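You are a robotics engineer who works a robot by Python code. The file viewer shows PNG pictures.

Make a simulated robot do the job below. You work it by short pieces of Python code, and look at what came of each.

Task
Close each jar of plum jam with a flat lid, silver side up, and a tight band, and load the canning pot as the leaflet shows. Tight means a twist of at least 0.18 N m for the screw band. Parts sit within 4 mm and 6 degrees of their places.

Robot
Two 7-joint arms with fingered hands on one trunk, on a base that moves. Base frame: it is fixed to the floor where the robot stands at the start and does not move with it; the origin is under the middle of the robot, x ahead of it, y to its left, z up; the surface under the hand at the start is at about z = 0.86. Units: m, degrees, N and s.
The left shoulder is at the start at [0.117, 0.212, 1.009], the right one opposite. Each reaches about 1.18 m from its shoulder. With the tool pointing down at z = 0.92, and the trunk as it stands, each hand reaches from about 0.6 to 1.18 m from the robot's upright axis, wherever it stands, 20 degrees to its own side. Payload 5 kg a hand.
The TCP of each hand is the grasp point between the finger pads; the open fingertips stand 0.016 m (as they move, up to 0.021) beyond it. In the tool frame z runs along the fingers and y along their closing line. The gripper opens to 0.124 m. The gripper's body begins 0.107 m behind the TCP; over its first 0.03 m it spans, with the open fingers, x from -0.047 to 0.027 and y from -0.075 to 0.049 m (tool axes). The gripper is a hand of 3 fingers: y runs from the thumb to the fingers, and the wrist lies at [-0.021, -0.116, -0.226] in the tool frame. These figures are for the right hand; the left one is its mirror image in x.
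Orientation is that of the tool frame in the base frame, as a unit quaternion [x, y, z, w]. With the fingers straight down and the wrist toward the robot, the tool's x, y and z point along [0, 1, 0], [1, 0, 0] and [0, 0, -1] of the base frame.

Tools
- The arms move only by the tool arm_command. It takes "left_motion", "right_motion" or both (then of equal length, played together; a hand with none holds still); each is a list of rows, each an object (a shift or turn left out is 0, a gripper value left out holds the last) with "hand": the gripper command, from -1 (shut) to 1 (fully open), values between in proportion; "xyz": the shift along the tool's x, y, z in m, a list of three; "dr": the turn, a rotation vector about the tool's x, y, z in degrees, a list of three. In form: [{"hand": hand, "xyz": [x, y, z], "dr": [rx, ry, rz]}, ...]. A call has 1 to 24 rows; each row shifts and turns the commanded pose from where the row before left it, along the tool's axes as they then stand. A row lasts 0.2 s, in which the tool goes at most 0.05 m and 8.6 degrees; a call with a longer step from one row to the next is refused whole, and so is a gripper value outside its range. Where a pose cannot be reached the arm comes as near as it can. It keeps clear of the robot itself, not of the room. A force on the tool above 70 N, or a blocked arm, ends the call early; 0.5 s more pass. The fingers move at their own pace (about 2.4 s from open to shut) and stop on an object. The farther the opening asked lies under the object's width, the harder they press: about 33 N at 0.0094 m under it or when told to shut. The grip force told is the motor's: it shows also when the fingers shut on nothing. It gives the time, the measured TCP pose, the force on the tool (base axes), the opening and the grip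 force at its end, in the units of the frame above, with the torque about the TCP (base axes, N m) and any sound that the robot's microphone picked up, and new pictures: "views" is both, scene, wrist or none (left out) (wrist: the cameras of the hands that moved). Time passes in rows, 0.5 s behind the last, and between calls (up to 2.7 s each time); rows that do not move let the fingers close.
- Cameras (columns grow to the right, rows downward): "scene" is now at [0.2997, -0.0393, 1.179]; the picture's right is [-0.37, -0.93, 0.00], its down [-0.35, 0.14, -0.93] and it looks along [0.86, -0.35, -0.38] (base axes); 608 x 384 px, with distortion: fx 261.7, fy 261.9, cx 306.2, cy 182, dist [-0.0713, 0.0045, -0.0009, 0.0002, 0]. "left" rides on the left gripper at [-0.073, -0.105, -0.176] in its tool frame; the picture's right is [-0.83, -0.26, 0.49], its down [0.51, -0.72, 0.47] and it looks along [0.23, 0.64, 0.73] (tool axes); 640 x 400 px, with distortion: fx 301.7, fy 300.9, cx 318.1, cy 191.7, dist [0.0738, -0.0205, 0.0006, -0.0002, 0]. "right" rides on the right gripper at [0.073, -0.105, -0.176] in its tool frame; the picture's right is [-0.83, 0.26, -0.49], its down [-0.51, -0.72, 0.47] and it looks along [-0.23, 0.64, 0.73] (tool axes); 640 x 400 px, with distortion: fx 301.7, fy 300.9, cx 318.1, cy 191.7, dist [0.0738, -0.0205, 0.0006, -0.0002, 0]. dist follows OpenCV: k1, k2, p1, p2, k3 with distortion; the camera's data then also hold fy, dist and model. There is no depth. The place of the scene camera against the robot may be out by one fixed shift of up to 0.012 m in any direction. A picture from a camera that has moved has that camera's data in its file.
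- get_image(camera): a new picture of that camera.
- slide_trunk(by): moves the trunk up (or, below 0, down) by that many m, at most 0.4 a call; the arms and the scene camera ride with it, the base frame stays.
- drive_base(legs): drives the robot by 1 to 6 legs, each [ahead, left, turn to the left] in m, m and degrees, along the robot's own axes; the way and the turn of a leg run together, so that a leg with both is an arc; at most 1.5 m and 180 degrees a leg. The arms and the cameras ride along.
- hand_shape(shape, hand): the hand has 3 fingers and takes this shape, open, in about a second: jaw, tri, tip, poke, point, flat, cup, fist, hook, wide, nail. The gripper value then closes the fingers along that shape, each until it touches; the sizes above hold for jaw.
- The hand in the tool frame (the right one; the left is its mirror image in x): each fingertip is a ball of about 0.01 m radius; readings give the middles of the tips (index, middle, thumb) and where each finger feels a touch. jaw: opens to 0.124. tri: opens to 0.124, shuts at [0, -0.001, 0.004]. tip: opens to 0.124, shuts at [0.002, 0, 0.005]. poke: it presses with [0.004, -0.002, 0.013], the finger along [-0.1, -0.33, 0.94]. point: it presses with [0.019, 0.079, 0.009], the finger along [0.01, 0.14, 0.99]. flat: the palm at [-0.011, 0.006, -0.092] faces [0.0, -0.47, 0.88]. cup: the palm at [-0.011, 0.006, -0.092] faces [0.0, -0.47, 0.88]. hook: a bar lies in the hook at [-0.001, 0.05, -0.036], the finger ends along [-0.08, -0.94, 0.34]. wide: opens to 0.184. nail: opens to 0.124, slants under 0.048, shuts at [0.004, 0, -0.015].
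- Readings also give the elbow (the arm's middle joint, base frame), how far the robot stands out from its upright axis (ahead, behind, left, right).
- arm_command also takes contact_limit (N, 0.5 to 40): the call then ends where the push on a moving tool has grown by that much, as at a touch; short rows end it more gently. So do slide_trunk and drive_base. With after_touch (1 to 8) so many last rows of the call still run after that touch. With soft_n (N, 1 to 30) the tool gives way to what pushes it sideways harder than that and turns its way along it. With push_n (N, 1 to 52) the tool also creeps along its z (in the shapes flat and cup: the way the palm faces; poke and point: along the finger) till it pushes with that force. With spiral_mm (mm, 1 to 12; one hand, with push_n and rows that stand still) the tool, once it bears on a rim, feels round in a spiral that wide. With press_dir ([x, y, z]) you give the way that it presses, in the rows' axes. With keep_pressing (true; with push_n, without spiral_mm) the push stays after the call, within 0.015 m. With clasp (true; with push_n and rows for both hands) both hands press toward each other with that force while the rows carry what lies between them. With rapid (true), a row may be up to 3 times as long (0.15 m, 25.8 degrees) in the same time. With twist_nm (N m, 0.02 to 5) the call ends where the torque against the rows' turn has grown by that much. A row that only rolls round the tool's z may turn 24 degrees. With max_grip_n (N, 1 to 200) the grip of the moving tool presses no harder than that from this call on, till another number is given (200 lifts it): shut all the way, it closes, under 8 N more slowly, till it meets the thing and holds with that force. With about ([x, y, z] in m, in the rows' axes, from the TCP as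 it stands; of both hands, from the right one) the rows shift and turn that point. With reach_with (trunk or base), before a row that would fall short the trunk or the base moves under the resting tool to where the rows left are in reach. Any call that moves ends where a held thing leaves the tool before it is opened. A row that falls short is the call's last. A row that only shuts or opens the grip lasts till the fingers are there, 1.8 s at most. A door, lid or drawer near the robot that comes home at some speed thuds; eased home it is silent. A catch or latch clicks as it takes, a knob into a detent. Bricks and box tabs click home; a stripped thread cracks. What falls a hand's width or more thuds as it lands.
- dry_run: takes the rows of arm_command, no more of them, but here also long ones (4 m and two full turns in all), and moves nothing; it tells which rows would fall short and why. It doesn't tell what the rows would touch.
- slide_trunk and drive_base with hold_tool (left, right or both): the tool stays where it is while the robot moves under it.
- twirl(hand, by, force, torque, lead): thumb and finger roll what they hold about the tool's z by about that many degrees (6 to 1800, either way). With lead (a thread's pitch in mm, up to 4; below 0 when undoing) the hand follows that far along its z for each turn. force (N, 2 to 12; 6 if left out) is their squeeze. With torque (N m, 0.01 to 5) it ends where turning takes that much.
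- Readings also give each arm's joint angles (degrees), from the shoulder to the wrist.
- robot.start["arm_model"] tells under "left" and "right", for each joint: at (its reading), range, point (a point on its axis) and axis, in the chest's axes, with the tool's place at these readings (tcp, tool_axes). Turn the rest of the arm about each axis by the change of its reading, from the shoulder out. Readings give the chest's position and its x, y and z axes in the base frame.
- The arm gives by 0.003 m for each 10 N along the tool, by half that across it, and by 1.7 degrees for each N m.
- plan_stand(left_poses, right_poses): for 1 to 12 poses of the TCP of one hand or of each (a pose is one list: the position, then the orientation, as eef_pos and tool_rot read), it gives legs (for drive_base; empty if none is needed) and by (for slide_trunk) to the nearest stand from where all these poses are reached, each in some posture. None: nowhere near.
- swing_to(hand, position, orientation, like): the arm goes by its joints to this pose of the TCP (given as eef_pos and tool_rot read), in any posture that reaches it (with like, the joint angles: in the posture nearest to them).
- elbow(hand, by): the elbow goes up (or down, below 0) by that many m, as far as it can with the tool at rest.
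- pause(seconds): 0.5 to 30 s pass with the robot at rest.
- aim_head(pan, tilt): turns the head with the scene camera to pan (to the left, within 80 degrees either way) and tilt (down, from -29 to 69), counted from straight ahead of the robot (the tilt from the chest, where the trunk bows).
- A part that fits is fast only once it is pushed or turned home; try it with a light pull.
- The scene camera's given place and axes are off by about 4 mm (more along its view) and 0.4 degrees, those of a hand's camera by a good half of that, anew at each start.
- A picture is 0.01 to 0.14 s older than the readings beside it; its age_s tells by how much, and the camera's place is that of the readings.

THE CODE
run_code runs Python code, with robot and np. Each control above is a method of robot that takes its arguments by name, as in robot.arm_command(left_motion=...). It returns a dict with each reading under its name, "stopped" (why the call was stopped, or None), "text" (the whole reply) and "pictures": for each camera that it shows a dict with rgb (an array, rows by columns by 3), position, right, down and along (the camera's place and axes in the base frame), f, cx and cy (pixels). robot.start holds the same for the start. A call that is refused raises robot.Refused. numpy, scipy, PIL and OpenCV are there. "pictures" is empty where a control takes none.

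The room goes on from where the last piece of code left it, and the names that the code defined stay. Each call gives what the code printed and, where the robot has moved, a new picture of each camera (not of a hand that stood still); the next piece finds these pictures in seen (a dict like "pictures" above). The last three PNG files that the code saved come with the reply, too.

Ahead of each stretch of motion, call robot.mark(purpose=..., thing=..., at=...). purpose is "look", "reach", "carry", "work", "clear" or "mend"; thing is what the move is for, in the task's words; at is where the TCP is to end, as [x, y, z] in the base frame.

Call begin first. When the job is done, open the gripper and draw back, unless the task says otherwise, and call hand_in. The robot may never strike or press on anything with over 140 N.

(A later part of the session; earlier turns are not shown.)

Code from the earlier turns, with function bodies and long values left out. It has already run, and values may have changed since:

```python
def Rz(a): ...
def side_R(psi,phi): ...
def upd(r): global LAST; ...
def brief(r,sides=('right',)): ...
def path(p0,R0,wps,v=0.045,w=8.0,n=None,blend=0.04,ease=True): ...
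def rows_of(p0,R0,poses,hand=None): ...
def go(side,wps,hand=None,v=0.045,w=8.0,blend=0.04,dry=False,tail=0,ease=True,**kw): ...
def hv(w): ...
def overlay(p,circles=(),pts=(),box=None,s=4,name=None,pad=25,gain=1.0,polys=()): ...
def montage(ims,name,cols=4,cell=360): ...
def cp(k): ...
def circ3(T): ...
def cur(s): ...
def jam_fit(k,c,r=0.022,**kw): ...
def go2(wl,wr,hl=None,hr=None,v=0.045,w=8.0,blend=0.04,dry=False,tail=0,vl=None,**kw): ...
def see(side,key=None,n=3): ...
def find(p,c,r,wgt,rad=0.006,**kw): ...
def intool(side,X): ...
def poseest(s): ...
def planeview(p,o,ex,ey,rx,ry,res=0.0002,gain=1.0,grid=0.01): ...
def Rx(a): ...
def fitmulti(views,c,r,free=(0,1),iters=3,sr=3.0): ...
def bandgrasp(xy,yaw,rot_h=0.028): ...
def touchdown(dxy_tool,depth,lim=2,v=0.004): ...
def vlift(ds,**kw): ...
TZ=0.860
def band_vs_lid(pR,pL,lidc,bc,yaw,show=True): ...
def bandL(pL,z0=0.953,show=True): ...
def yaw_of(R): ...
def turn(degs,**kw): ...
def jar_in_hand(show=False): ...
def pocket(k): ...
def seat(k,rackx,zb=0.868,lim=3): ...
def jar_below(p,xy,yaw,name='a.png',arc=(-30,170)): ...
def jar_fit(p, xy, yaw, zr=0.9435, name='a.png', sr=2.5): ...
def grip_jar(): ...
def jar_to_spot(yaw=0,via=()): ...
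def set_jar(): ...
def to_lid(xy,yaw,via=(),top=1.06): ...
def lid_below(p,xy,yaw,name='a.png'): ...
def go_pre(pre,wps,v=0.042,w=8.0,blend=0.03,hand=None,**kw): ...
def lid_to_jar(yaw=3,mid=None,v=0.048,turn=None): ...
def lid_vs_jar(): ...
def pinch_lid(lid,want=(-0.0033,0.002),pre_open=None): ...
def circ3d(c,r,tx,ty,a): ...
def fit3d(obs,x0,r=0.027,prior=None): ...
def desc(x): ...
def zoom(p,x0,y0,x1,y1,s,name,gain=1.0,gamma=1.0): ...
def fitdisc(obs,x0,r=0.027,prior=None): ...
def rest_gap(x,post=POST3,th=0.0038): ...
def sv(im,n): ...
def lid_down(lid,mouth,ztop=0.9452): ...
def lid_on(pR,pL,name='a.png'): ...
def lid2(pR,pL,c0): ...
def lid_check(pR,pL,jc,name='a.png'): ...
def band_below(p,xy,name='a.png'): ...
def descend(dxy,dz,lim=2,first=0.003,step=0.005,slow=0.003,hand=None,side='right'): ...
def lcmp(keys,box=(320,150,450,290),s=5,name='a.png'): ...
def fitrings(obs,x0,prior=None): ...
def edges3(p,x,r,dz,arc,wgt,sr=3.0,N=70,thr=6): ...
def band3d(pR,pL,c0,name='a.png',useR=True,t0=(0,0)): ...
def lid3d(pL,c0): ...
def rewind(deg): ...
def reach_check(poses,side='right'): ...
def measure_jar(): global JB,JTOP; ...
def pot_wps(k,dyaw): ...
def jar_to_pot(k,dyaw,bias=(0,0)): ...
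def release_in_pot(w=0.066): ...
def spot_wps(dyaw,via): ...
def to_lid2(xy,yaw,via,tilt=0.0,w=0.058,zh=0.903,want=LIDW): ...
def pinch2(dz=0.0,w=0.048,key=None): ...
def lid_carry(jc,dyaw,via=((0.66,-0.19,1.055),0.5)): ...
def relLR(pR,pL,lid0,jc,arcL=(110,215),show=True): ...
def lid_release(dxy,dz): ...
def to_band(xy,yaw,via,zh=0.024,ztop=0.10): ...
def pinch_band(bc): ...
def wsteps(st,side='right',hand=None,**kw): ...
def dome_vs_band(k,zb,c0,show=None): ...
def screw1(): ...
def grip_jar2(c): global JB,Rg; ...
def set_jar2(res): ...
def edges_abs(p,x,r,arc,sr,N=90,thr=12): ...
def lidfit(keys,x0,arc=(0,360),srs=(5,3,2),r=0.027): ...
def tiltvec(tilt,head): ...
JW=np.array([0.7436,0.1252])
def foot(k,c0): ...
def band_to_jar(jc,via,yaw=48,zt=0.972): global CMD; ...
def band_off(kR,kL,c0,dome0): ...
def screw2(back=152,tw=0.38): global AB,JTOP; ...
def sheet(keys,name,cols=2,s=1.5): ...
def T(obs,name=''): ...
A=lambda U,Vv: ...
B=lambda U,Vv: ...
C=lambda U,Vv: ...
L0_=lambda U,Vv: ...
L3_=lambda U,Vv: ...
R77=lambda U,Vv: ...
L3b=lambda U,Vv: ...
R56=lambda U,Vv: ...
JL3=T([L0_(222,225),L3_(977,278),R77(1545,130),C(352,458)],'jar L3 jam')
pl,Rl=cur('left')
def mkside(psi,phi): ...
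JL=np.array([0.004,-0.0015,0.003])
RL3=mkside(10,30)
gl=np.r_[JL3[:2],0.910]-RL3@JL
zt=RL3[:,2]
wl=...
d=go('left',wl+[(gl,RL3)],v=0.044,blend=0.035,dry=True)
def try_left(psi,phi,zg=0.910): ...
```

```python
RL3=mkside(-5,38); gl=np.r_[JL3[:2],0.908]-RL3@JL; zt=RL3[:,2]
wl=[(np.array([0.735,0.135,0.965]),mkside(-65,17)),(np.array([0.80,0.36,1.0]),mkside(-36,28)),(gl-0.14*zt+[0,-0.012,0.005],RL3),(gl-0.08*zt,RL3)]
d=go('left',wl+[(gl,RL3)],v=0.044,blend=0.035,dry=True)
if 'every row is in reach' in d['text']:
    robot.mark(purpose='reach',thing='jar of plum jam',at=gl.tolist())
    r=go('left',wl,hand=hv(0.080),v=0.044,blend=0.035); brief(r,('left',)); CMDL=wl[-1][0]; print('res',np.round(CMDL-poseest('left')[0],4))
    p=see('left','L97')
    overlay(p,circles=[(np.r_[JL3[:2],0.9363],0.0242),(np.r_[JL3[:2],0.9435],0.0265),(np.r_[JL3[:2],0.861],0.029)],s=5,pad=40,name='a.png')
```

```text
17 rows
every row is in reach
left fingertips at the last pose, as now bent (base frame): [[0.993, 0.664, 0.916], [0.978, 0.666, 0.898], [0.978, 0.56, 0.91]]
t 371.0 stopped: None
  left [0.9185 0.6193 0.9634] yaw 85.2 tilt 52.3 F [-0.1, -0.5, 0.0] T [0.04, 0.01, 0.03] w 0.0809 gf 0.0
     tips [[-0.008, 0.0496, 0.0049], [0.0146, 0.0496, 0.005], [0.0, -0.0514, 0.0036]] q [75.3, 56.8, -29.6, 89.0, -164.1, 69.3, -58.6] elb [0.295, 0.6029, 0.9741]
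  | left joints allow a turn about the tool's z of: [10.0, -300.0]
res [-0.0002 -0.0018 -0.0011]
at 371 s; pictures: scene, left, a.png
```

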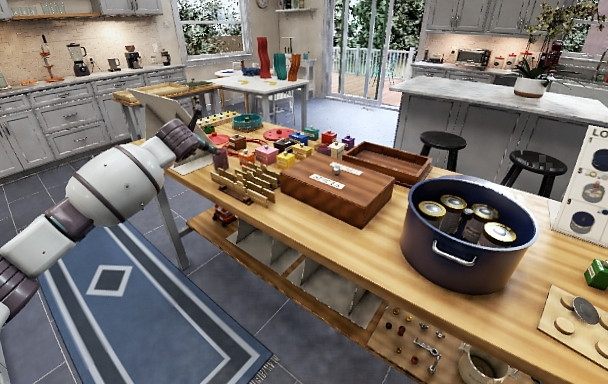

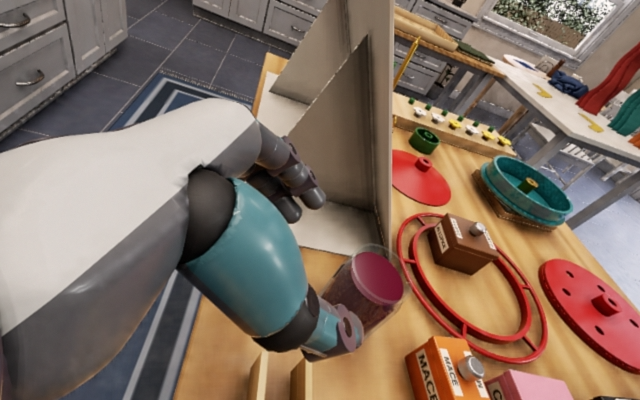

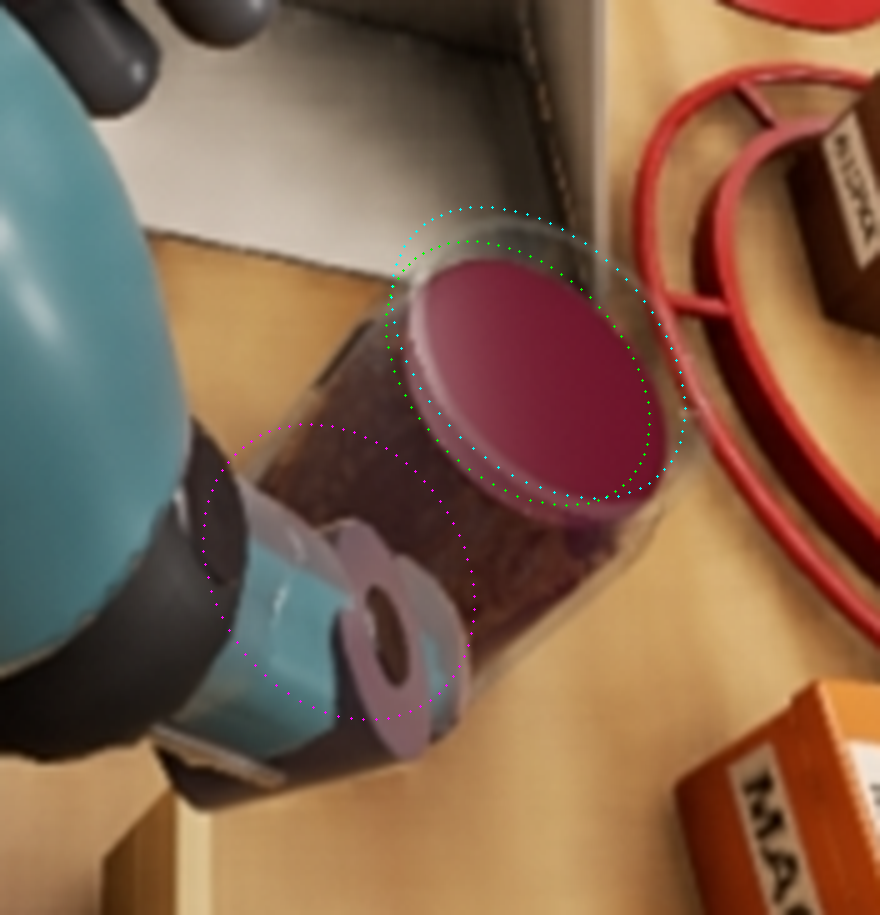

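```python
def jamfit(p,c0,arc=(0,360),z=0.9358,name='a.png',wgt=(-0.3,1,0)):
    x=np.r_[c0[:2],z,0,0]
    for sr in (6,3,2):
        pts=edges3(p,x,0.0242,0,arc,wgt,sr,thr=8,N=90)
        x,res=fitrings([(p,pts,0.0242,0)],x,prior=lambda x:[x[3]*500,x[4]*500,(x[2]-z)*3000])
    print('jam',np.round(x[:3],4),round(res,2),len(pts))
    overlay(p,circles=[(x[:3],0.0242),(np.r_[x[:2],0.9435],0.0265),(np.r_[x[:2],0.861],0.029)],pts=list(pts),s=5,pad=30,name=name)
    return x[:3]
j=jamfit(cp('L97'),JL3+[0.003,-0.003,0],arc=(-90,110)); print(np.round(j-JL3,4))
```

```text
jam [0.9829 0.6068 0.9358] 0.36 84
[ 0.0016 -0.0037  0.001 ]
at 371 s; pictures: a.png
```

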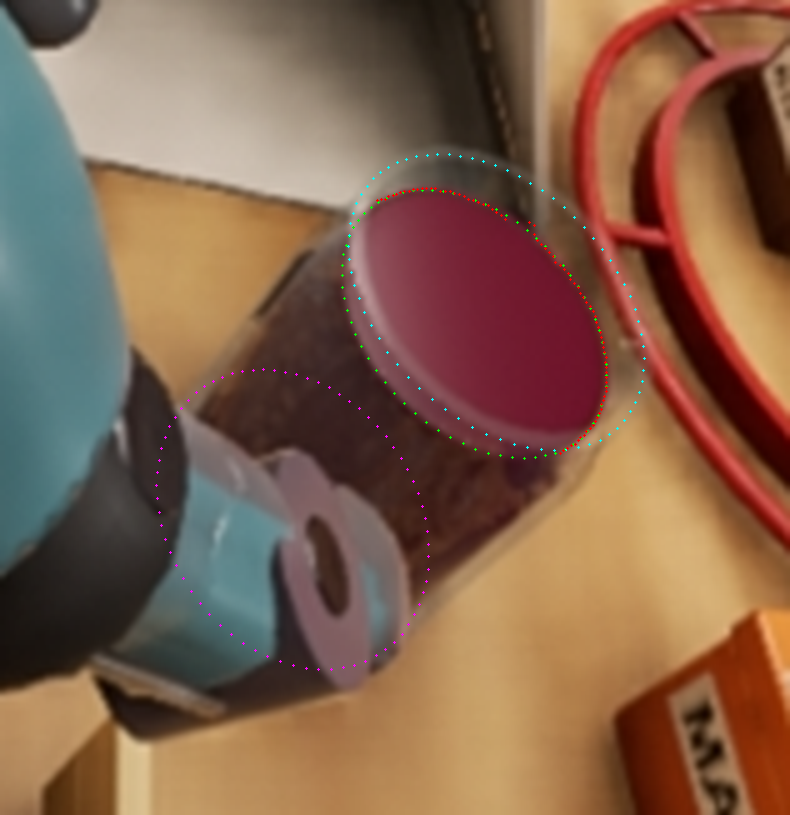

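```python
import inspect
pL=see('left','L100'); pR=see('right','R100'); pS=see('scene','S100')
from PIL import Image
Image.fromarray(pL['rgb']).resize((1280,800),Image.LANCZOS).save('a.png')
Image.fromarray(pR['rgb']).resize((1280,800),Image.LANCZOS).save('b.png')
Image.fromarray(pS['rgb']).resize((1216,768),Image.LANCZOS).save('c.png')
print(cur('left'),cur('right'),j,RL3,CMDL,JL)
```

```text
(array([0.91937871, 0.61925822, 0.96334975]), array([[-6.09474226e-01,  8.37037685e-02,  7.88374814e-01],
       [ 5.09476412e-02,  9.96490633e-01, -6.64135208e-02],
       [-7.91167179e-01, -3.11492098e-04, -6.11599867e-01]])) (array([ 0.63583193, -0.47075693,  0.90746811]), array([[-3.74753566e-01, -9.27084522e-01, -8.60545428e-03],
       [-9.27124138e-01,  3.74729550e-01,  4.31253590e-03],
       [-7.73367275e-04,  9.59446259e-03, -9.99953673e-01]])) [0.98288306 0.60675663 0.93582946] [[-0.6133187   0.08715574  0.78501213]
 [ 0.05365843  0.9961947  -0.06867966]
 [-0.78801075  0.         -0.61566148]] [0.91871888 0.6174735  0.96225195] [ 0.004  -0.0015  0.003 ]
at 371 s; pictures: a.png, b.png, c.png
```

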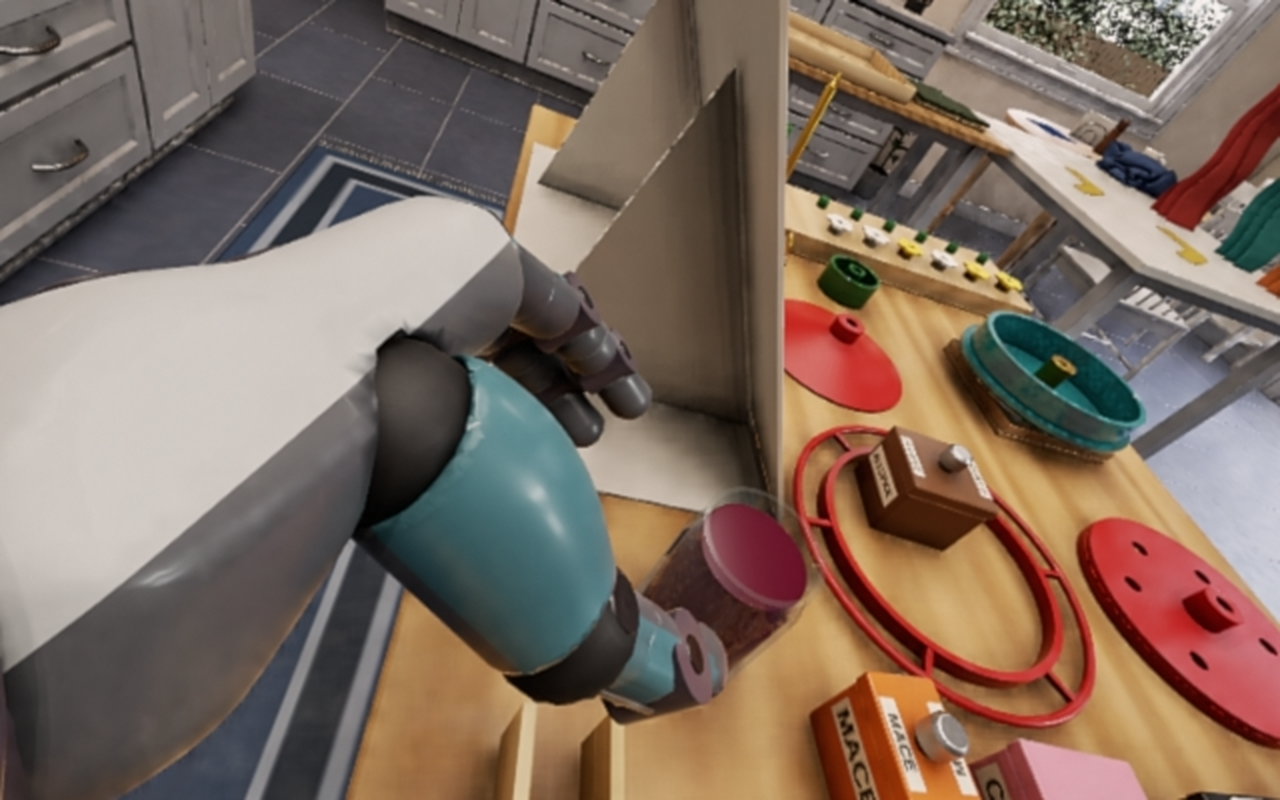

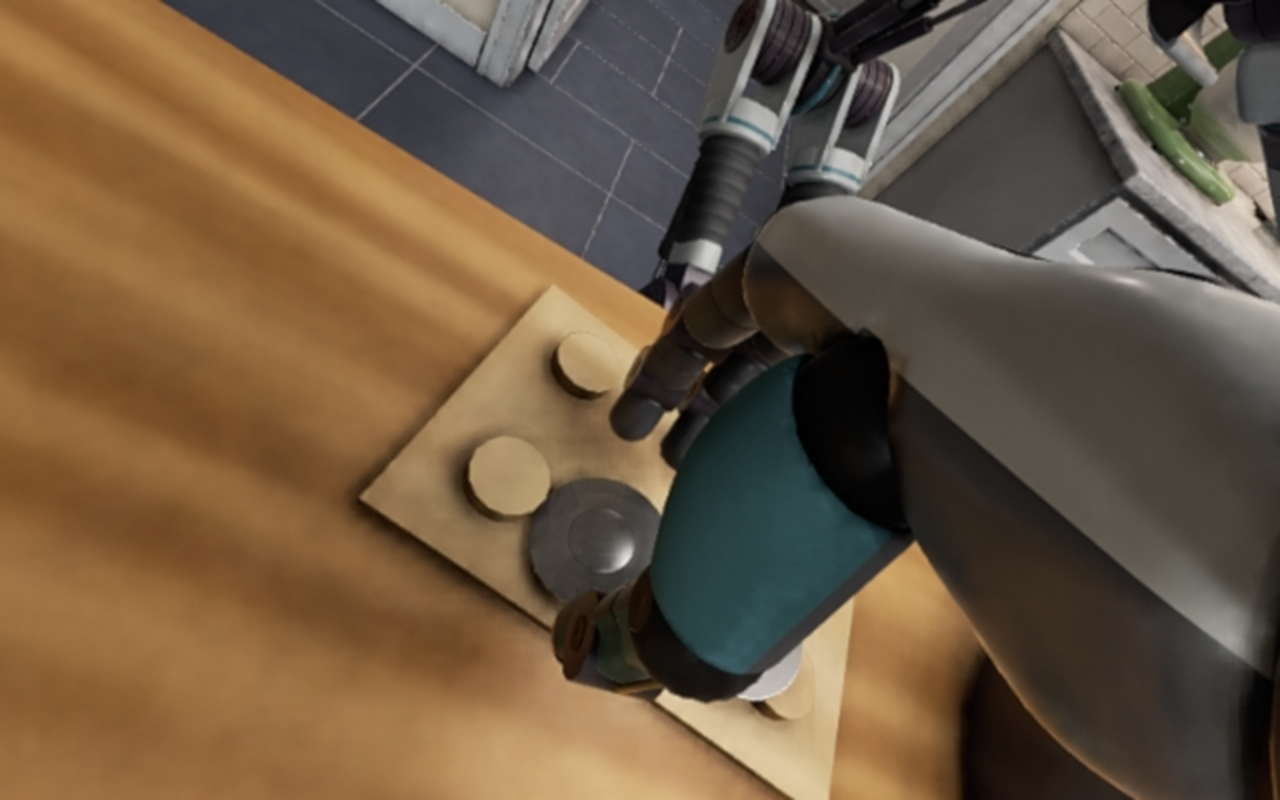

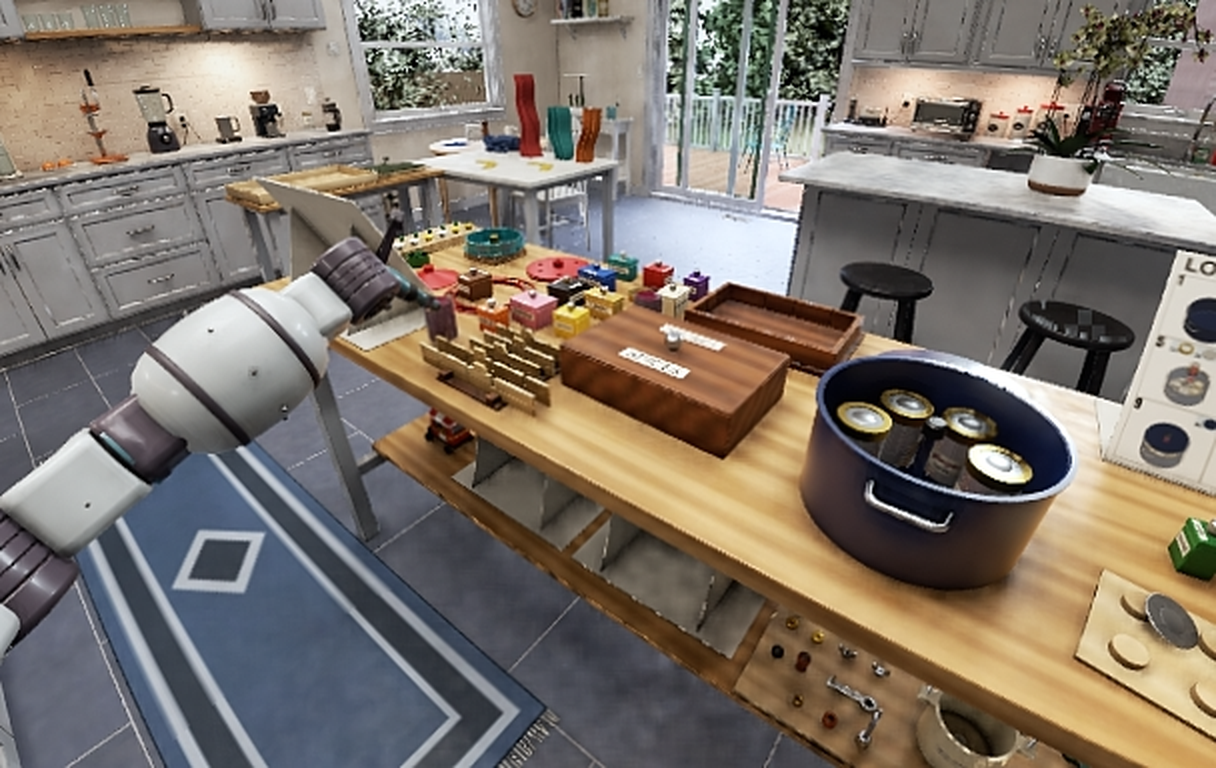

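```python
jj=jamfit(cp('L100'),j)
p0,R0=cur('left'); pe,_=poseest('left')
t=np.r_[jj[:2],0.908]-RL3@JL
print('cur',p0.round(4),'est',pe.round(4),'t',t.round(4), 'along',(R0.T@(t-p0)).round(4))
d=go('left',[(t,RL3)],v=0.02,dry=True)
```

```text
jam [0.9828 0.6067 0.9358] 0.51 54
cur [0.9194 0.6193 0.9633] est [0.9189 0.6193 0.9634] t [0.983  0.6082 0.913 ] along [ 0.0005 -0.0057  0.0817]
6 rows
every row is in reach
left fingertips at the last pose, as now bent (base frame): [[0.993, 0.657, 0.915], [0.979, 0.658, 0.897], [0.978, 0.557, 0.909]]
at 371 s; pictures: scene, a.png
```

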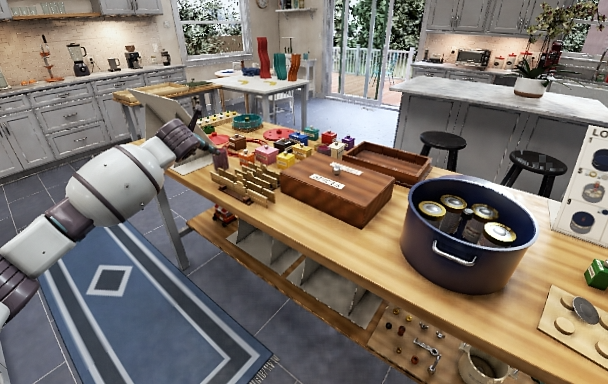

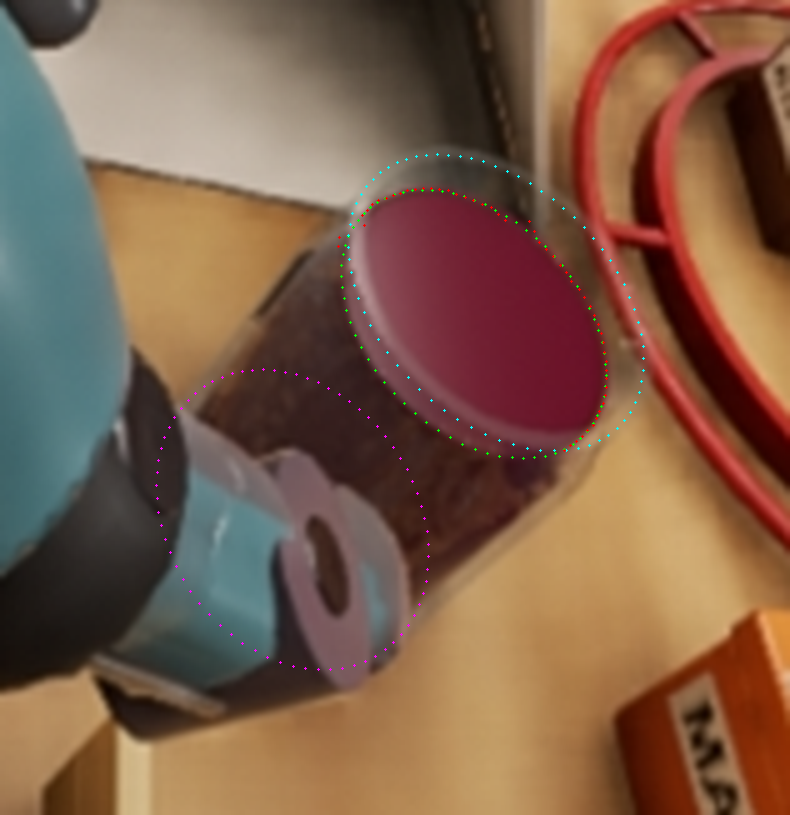

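```python
robot.mark(purpose='reach',thing='jar of plum jam',at=t.tolist())
p0,R0=cur('left')
tt=t+np.array([0,0.001,0.0005])
r=go('left',[(p0+R0@np.array([0.0,-0.0035,0.035]),RL3),(tt,RL3)],v=0.016,blend=0.01,contact_limit=4); brief(r,('left',))
p=see('left','L101'); jj2=jamfit(p,jj); print('jar in tool',intool('left',np.r_[jj2[:2],0.908]).round(4))
```

```text
t 375.1 stopped: None
  left [0.9802 0.6074 0.9111] yaw 85.1 tilt 51.9 F [-0.1, -1.1, -0.7] T [-0.03, -0.02, -0.01] w 0.0809 gf 0.1
     tips [[-0.008, 0.0496, 0.0049], [0.0146, 0.0496, 0.005], [0.0, -0.0514, 0.0036]] q [86.3, 53.8, -47.0, 77.0, -164.1, 62.3, -51.9] elb [0.3453, 0.5822, 0.996]
  | left joints allow a turn about the tool's z of: [10.0, -310.0]
jam [0.9821 0.6068 0.936 ] 0.54 60
jar in tool [ 0.0013 -0.0021  0.0024]
at 375 s; pictures: scene, left, a.png
```

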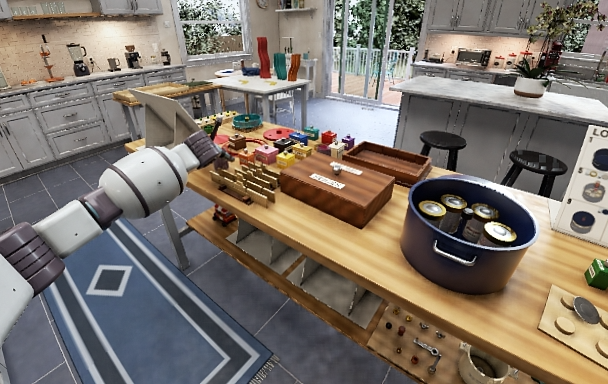

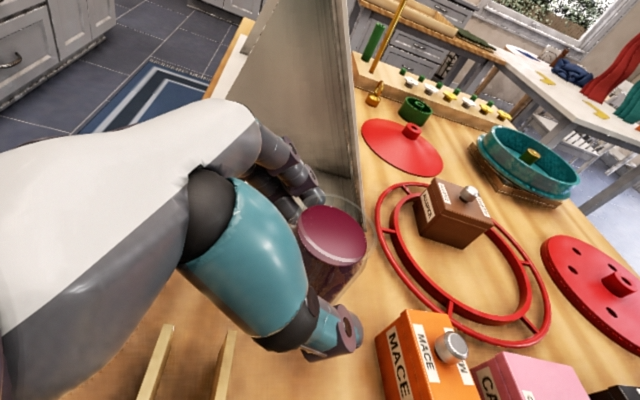

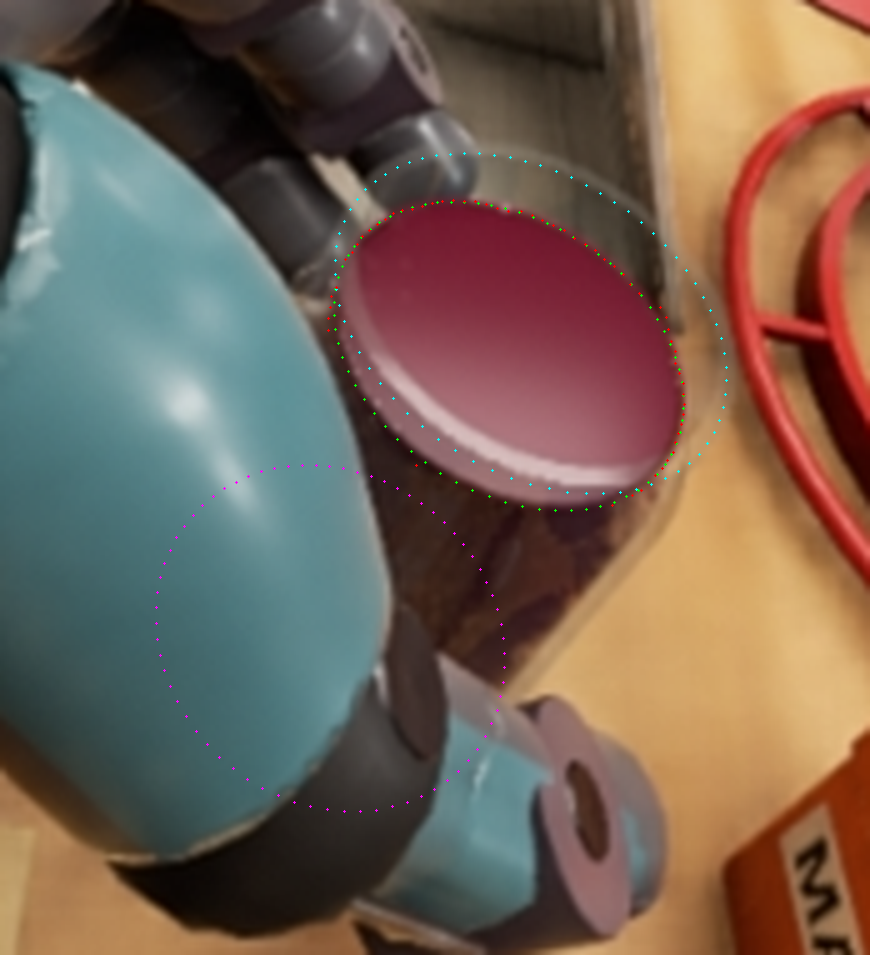

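```python
r=upd(robot.arm_command(left_motion=[{'hand':-1}],max_grip_n=12)); brief(r,('left',))
p=see('left','L102'); jj3=jamfit(p,jj2); JBL=intool('left',np.r_[jj3[:2],TZ]); print('JBL',JBL.round(4))
p0,R0=cur('left')
print(JW)
dyaw=-66.3-(-5)
R=Rz(dyaw)@R0; tset=np.r_[JW[:2],TZ]-R@JBL; print(tset.round(4))
wps=[(p0+[-0.012,-0.018,0.075],R0),(p0+[-0.045,-0.075,0.135],Rz(dyaw*0.12)@R0),(np.array([0.80,0.33,1.05]),Rz(dyaw*0.6)@R0),(tset+[0,0.01,0.11],R),(tset+[0,0,0.05],R),(tset+[0,0,0.012],R)]
d=go('left',wps,v=0.036,w=7,blend=0.035,dry=True)
```

```text
t 376.9 stopped: None
  left [0.9803 0.6077 0.911 ] yaw 85.2 tilt 51.7 F [0.7, -0.1, -0.1] T [0.03, 0.03, 0.01] w 0.0518 gf 11.9
     tips [[-0.0092, 0.0346, 0.0055], [0.0142, 0.0348, 0.0054], [0.0002, -0.0392, 0.0046]] q [86.3, 53.8, -47.0, 76.9, -164.2, 62.3, -51.9] elb [0.3453, 0.5822, 0.996]
  | left_mean force: [0.09, 0.28, 0.22]
  | left_touch: [[-0.0077, 0.0276, 0.0035], [0.0146, 0.0272, 0.0062], [0.0011, -0.031, 0.0019]]
  | right_mean force: [0.07, -0.01, -0.1]
  | left joints allow a turn about the tool's z of: [10.0, -310.0]
jam [0.9819 0.6063 0.936 ] 0.53 54
JBL [ 0.0391 -0.0029  0.0318]
[0.7436 0.1252]
[0.746  0.1272 0.9104]
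21 rows
every row is in reach
left fingertips at the last pose, as now bent (base frame): [[0.776, 0.133, 0.927], [0.771, 0.147, 0.908], [0.707, 0.11, 0.921]]
at 377 s; pictures: scene, left, a.png
```

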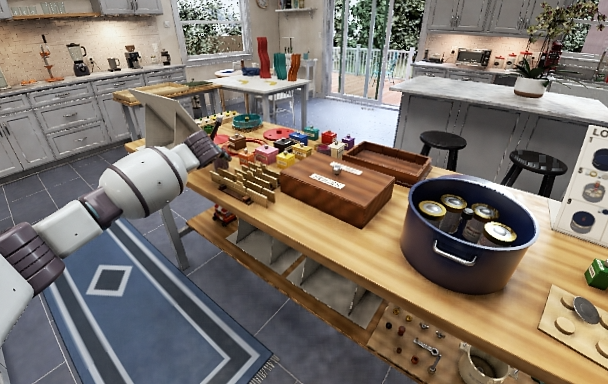

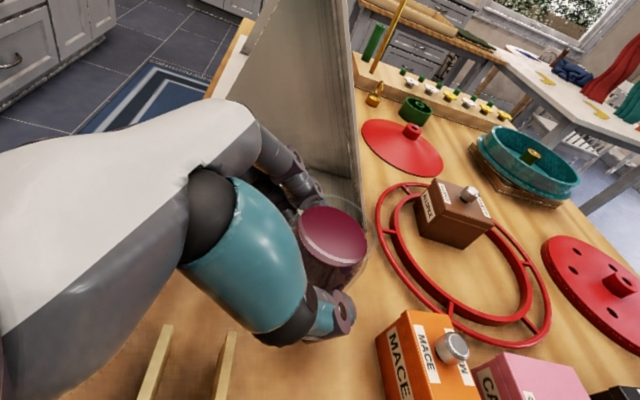

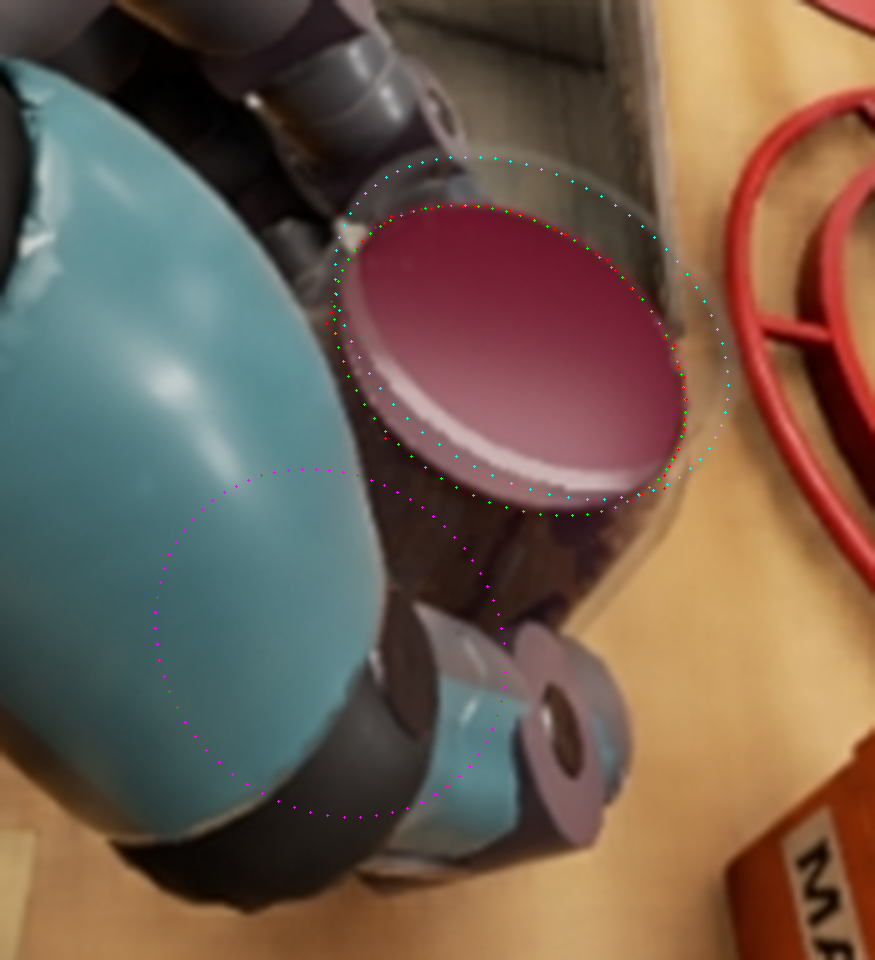

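```python
p0,R0=cur('left')
R=Rz(dyaw)@R0; tset=np.r_[0.7425,0.1255,TZ]-R@JBL
robot.mark(purpose='carry',thing='jar of plum jam',at=tset.tolist())
wps=[(p0+[-0.003,-0.006,0.085],R0),(p0+[-0.045,-0.075,0.14],Rz(dyaw*0.12)@R0),(np.array([0.80,0.33,1.055]),Rz(dyaw*0.6)@R0),(tset+[0,0.01,0.115],R),(tset+[0,0,0.05],R),(tset+[0,0,0.014],R)]
poses=[(p0+[0,0,0.004],R0)]; poses+=path(poses[0][0],R0,wps,0.036,7,blend=0.03)
rows=rows_of(p0,R0,poses,None); print(len(rows))
d=robot.dry_run(left_motion=rows[:24]); print(d['text'][:200])
if 'every row is in reach' in d['text']:
    while rows:
        r=upd(robot.arm_command(left_motion=rows[:24])); rows=rows[24:]
        if r['stopped']: print('STOPPED',r['stopped']); break
    brief(r,('left',))
    p=see('left','L103'); p1,R1=cur('left'); top=p1+R1@JBL+[0,0,0.076]
    x=jamfit(p,top,z=top[2]); print('pred',top.round(4))
```

```text
22
every row is in reach
left fingertips at the last pose, as now bent (base frame): [[0.775, 0.134, 0.929], [0.77, 0.148, 0.91], [0.706, 0.11, 0.923]]
t 381.9 stopped: None
  left [0.7397 0.1322 0.9257] yaw 23.3 tilt 51.7 F [-0.2, 0.1, -2.4] T [0.0, 0.0, 0.01] w 0.0498 gf 11.8
     tips [[-0.009, 0.0326, 0.0049], [0.0168, 0.0341, 0.005], [0.0002, -0.0392, 0.0046]] q [77.5, 59.2, -51.7, 125.4, -147.1, 51.8, -70.7] elb [0.289, 0.6074, 0.9801]
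  | left_touch: [[-0.0069, 0.0253, 0.0041], [0.0153, 0.0268, 0.0062], [0.0006, -0.0305, 0.0033]]
  | left joints allow a turn about the tool's z of: [160.0, -300.0]
jam [0.7395 0.1299 0.9494] 1.04 81
pred [0.7384 0.1289 0.9517]
at 382 s; pictures: scene, left, a.png
```

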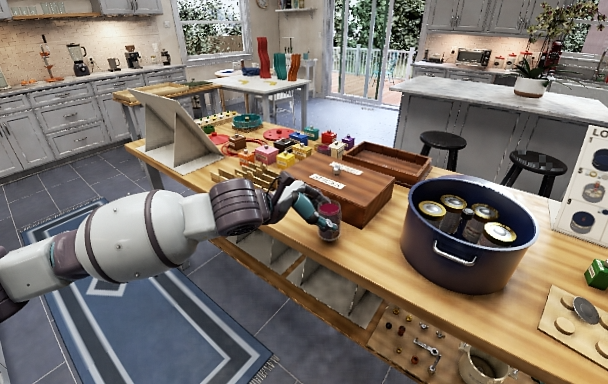

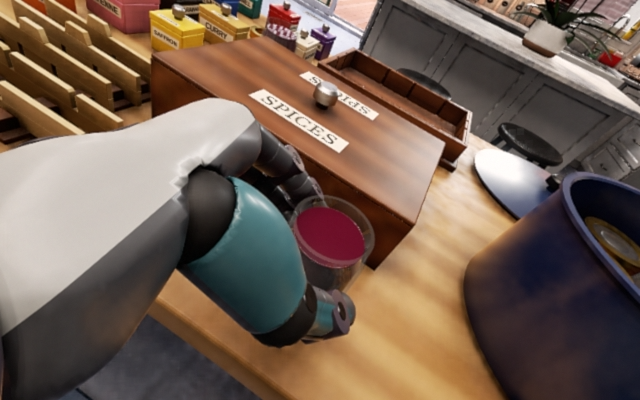

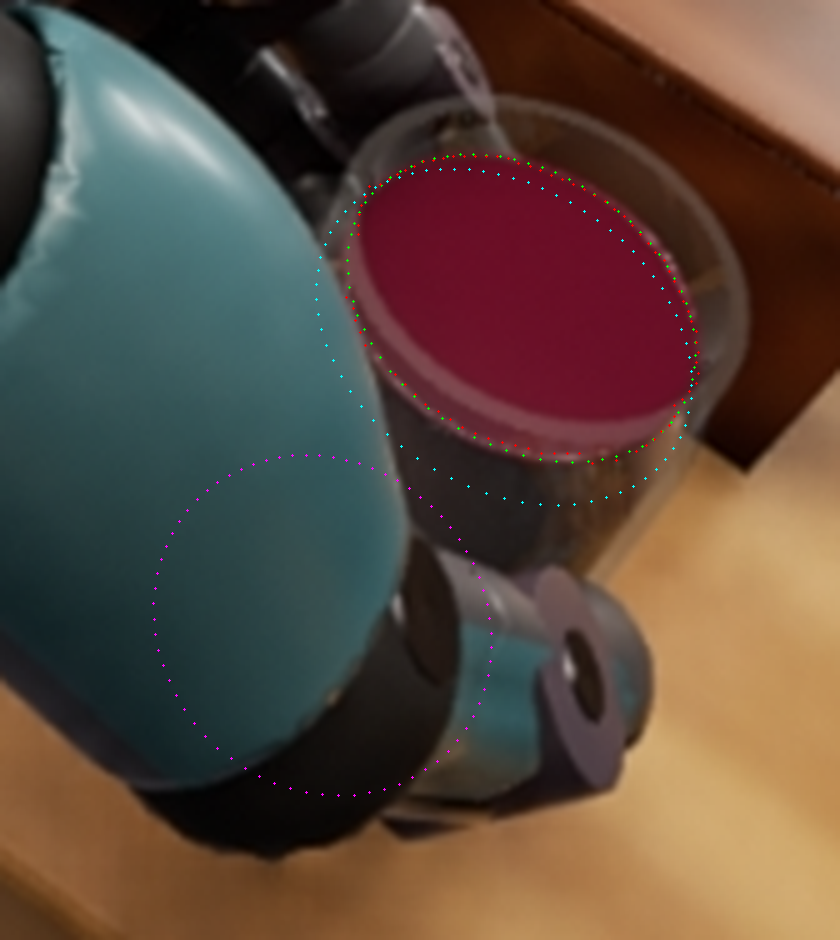

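```python
pS=see('scene','S103'); pL=cp('L103')
p1,R1=cur('left'); b=p1+R1@JBL
a=overlay(pS,circles=[(b+[0,0,0.0835],0.0265),(b+[0,0,0.001],0.029)],s=10,pad=14,gain=1.2)
x=np.r_[b+[0,0,0.076],0,0]
for sr in (4,2.5,2):
    pts=edges3(pL,x,0.0242,0,(0,360),(-0.3,1,0),sr,thr=8,N=90)
    x,res=fitrings([(pL,pts,0.0242,0)],x)
print(desc(x),res)
c=overlay(pL,circles=[(b+[0,0,0.0835],0.0265),(b+[0,0,0.001],0.029),(b+[0,0,0.076],0.0242)],s=5,pad=20,gain=1.4)
montage([a,c],'a.png',2,700)
```

```text
('centre', array([0.7388, 0.1304, 0.9504]), 'tilt 2.3 downhill heading 28.7', 'low z 0.9493 high z 0.9515') 0.5716089579228897
at 382 s; pictures: a.png
```

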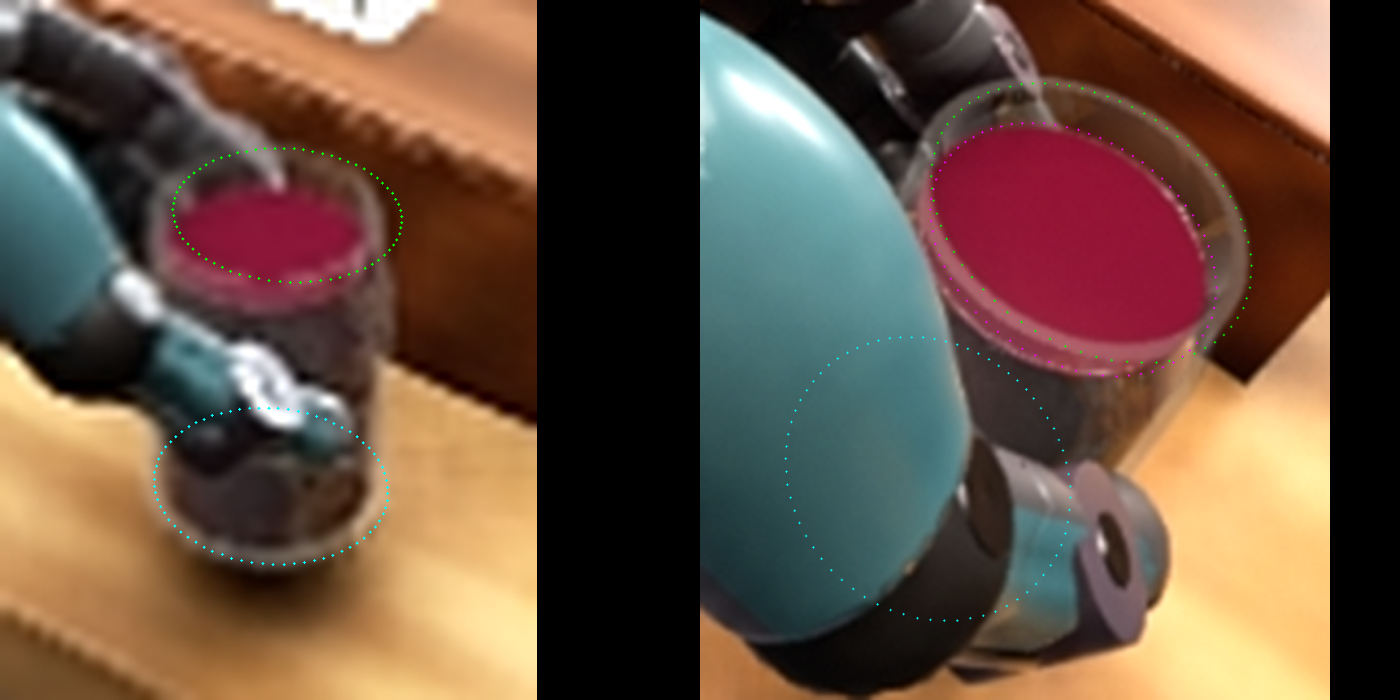

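```python
r=descend(np.array([0.0,-0.001]),0.0175,lim=4,slow=0.006,side='left')
p=see('left','L104'); x=jamfit(p,(0.742,0.126)); print(cur('left')[0].round(4))
```

```text
t 383.8 stopped: stopped in row 6 (left hand): the force on the tool changed by as much as was asked; the commanded pose now lies on the row's line, as far along as the tool got
  left [0.7411 0.1294 0.9112] yaw 23.4 tilt 51.6 F [0.0, 0.7, -2.2] T [0.03, -0.01, -0.02] w 0.0498 gf 11.6
     tips [[-0.009, 0.0326, 0.0049], [0.0168, 0.0341, 0.005], [0.0002, -0.0392, 0.0046]] q [76.3, 58.5, -51.9, 124.9, -148.8, 51.3, -70.4] elb [0.2896, 0.6055, 0.9696]
  | left_touch: [[-0.0069, 0.0252, 0.0039], [0.0144, 0.0272, 0.0063], [0.0019, -0.0311, 0.0032]]
  | left joints allow a turn about the tool's z of: [160.0, -300.0]
  | stopped in row 6 (left hand): the force on the tool changed by as much as was asked; the commanded pose now lies on the row's line, as far along as the tool got
jam [0.742  0.1262 0.9335] 1.03 78
[0.7417 0.1286 0.9114]
at 384 s; pictures: scene, left, a.png
```

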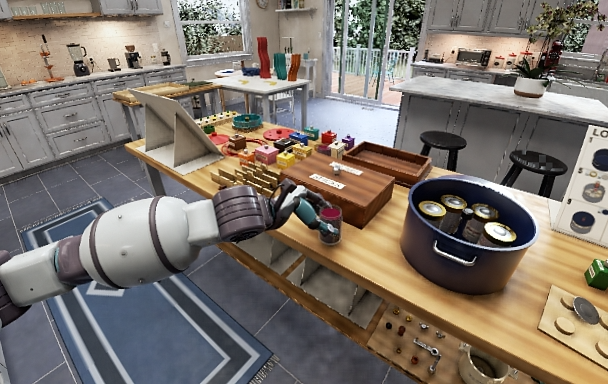

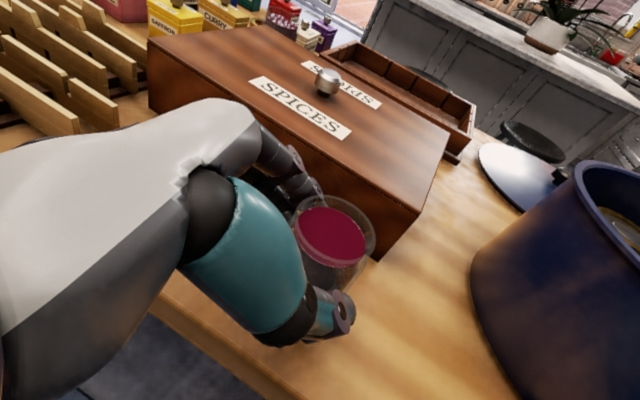

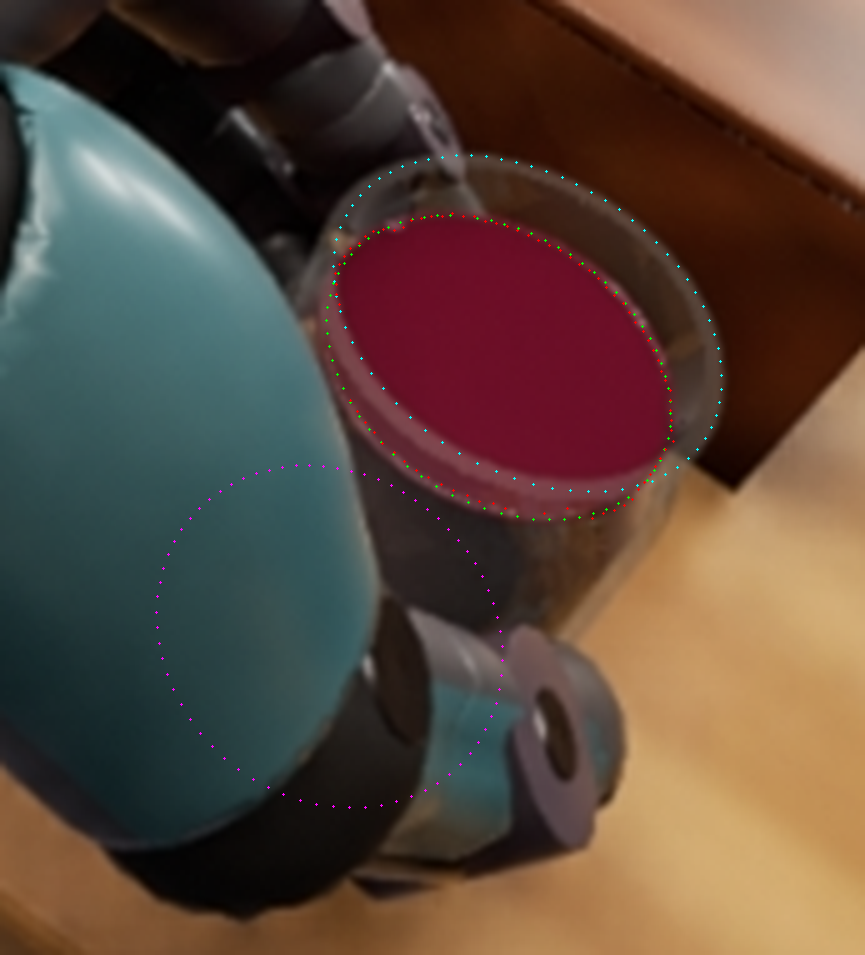

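```python
p0,R0=cur('left'); RV=mkside(-66.3,13)
tv=np.array([0.7412,0.1270,0.8945])
robot.mark(purpose='reach',thing='jar of plum jam, to hold it for closing',at=tv.tolist())
rows=[{'xyz':(R0.T@np.array([0,0,-0.0008])).tolist()},{'hand':hv(0.076)}]
pa=p0+[0,0,-0.0008]
rows+=rows_of(pa,R0,path(pa,R0,[(tv,RV)],0.01,6.5),None)
d=robot.dry_run(left_motion=rows); print(len(rows),d['text'][:260])
if 'every row is in reach' in d['text']:
    r=upd(robot.arm_command(left_motion=rows)); brief(r,('left',))
    p=see('left','L105'); x=jamfit(p,(0.7415,0.1265),wgt=(-1,-1,-1)); print(cur('left')[0].round(4), intool('left',np.r_[x[:2],0.8945]).round(4))
```

```text
7 every row is in reach
left fingertips at the last pose, as now bent (base frame): [[0.772, 0.133, 0.901], [0.771, 0.139, 0.878], [0.705, 0.107, 0.894]]
t 386.7 stopped: None
  left [0.7398 0.1261 0.8952] yaw 23.8 tilt 76.9 F [-0.3, -0.4, 0.7] T [0.02, -0.02, -0.01] w 0.0757 gf 0.0
     tips [[-0.0077, 0.0468, 0.0045], [0.016, 0.0476, 0.0053], [0.0005, -0.0492, 0.0042]] q [49.8, 50.6, -31.9, 120.9, -163.6, 26.6, -61.6] elb [0.2114, 0.5687, 0.8572]
  | left joints allow a turn about the tool's z of: [140.0, -360.0]
jam [0.7429 0.125  0.9358] 0.39 87
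[0.7403 0.1273 0.8957] [0.0005 0.0014 0.0034]
at 387 s; pictures: scene, left, a.png
```

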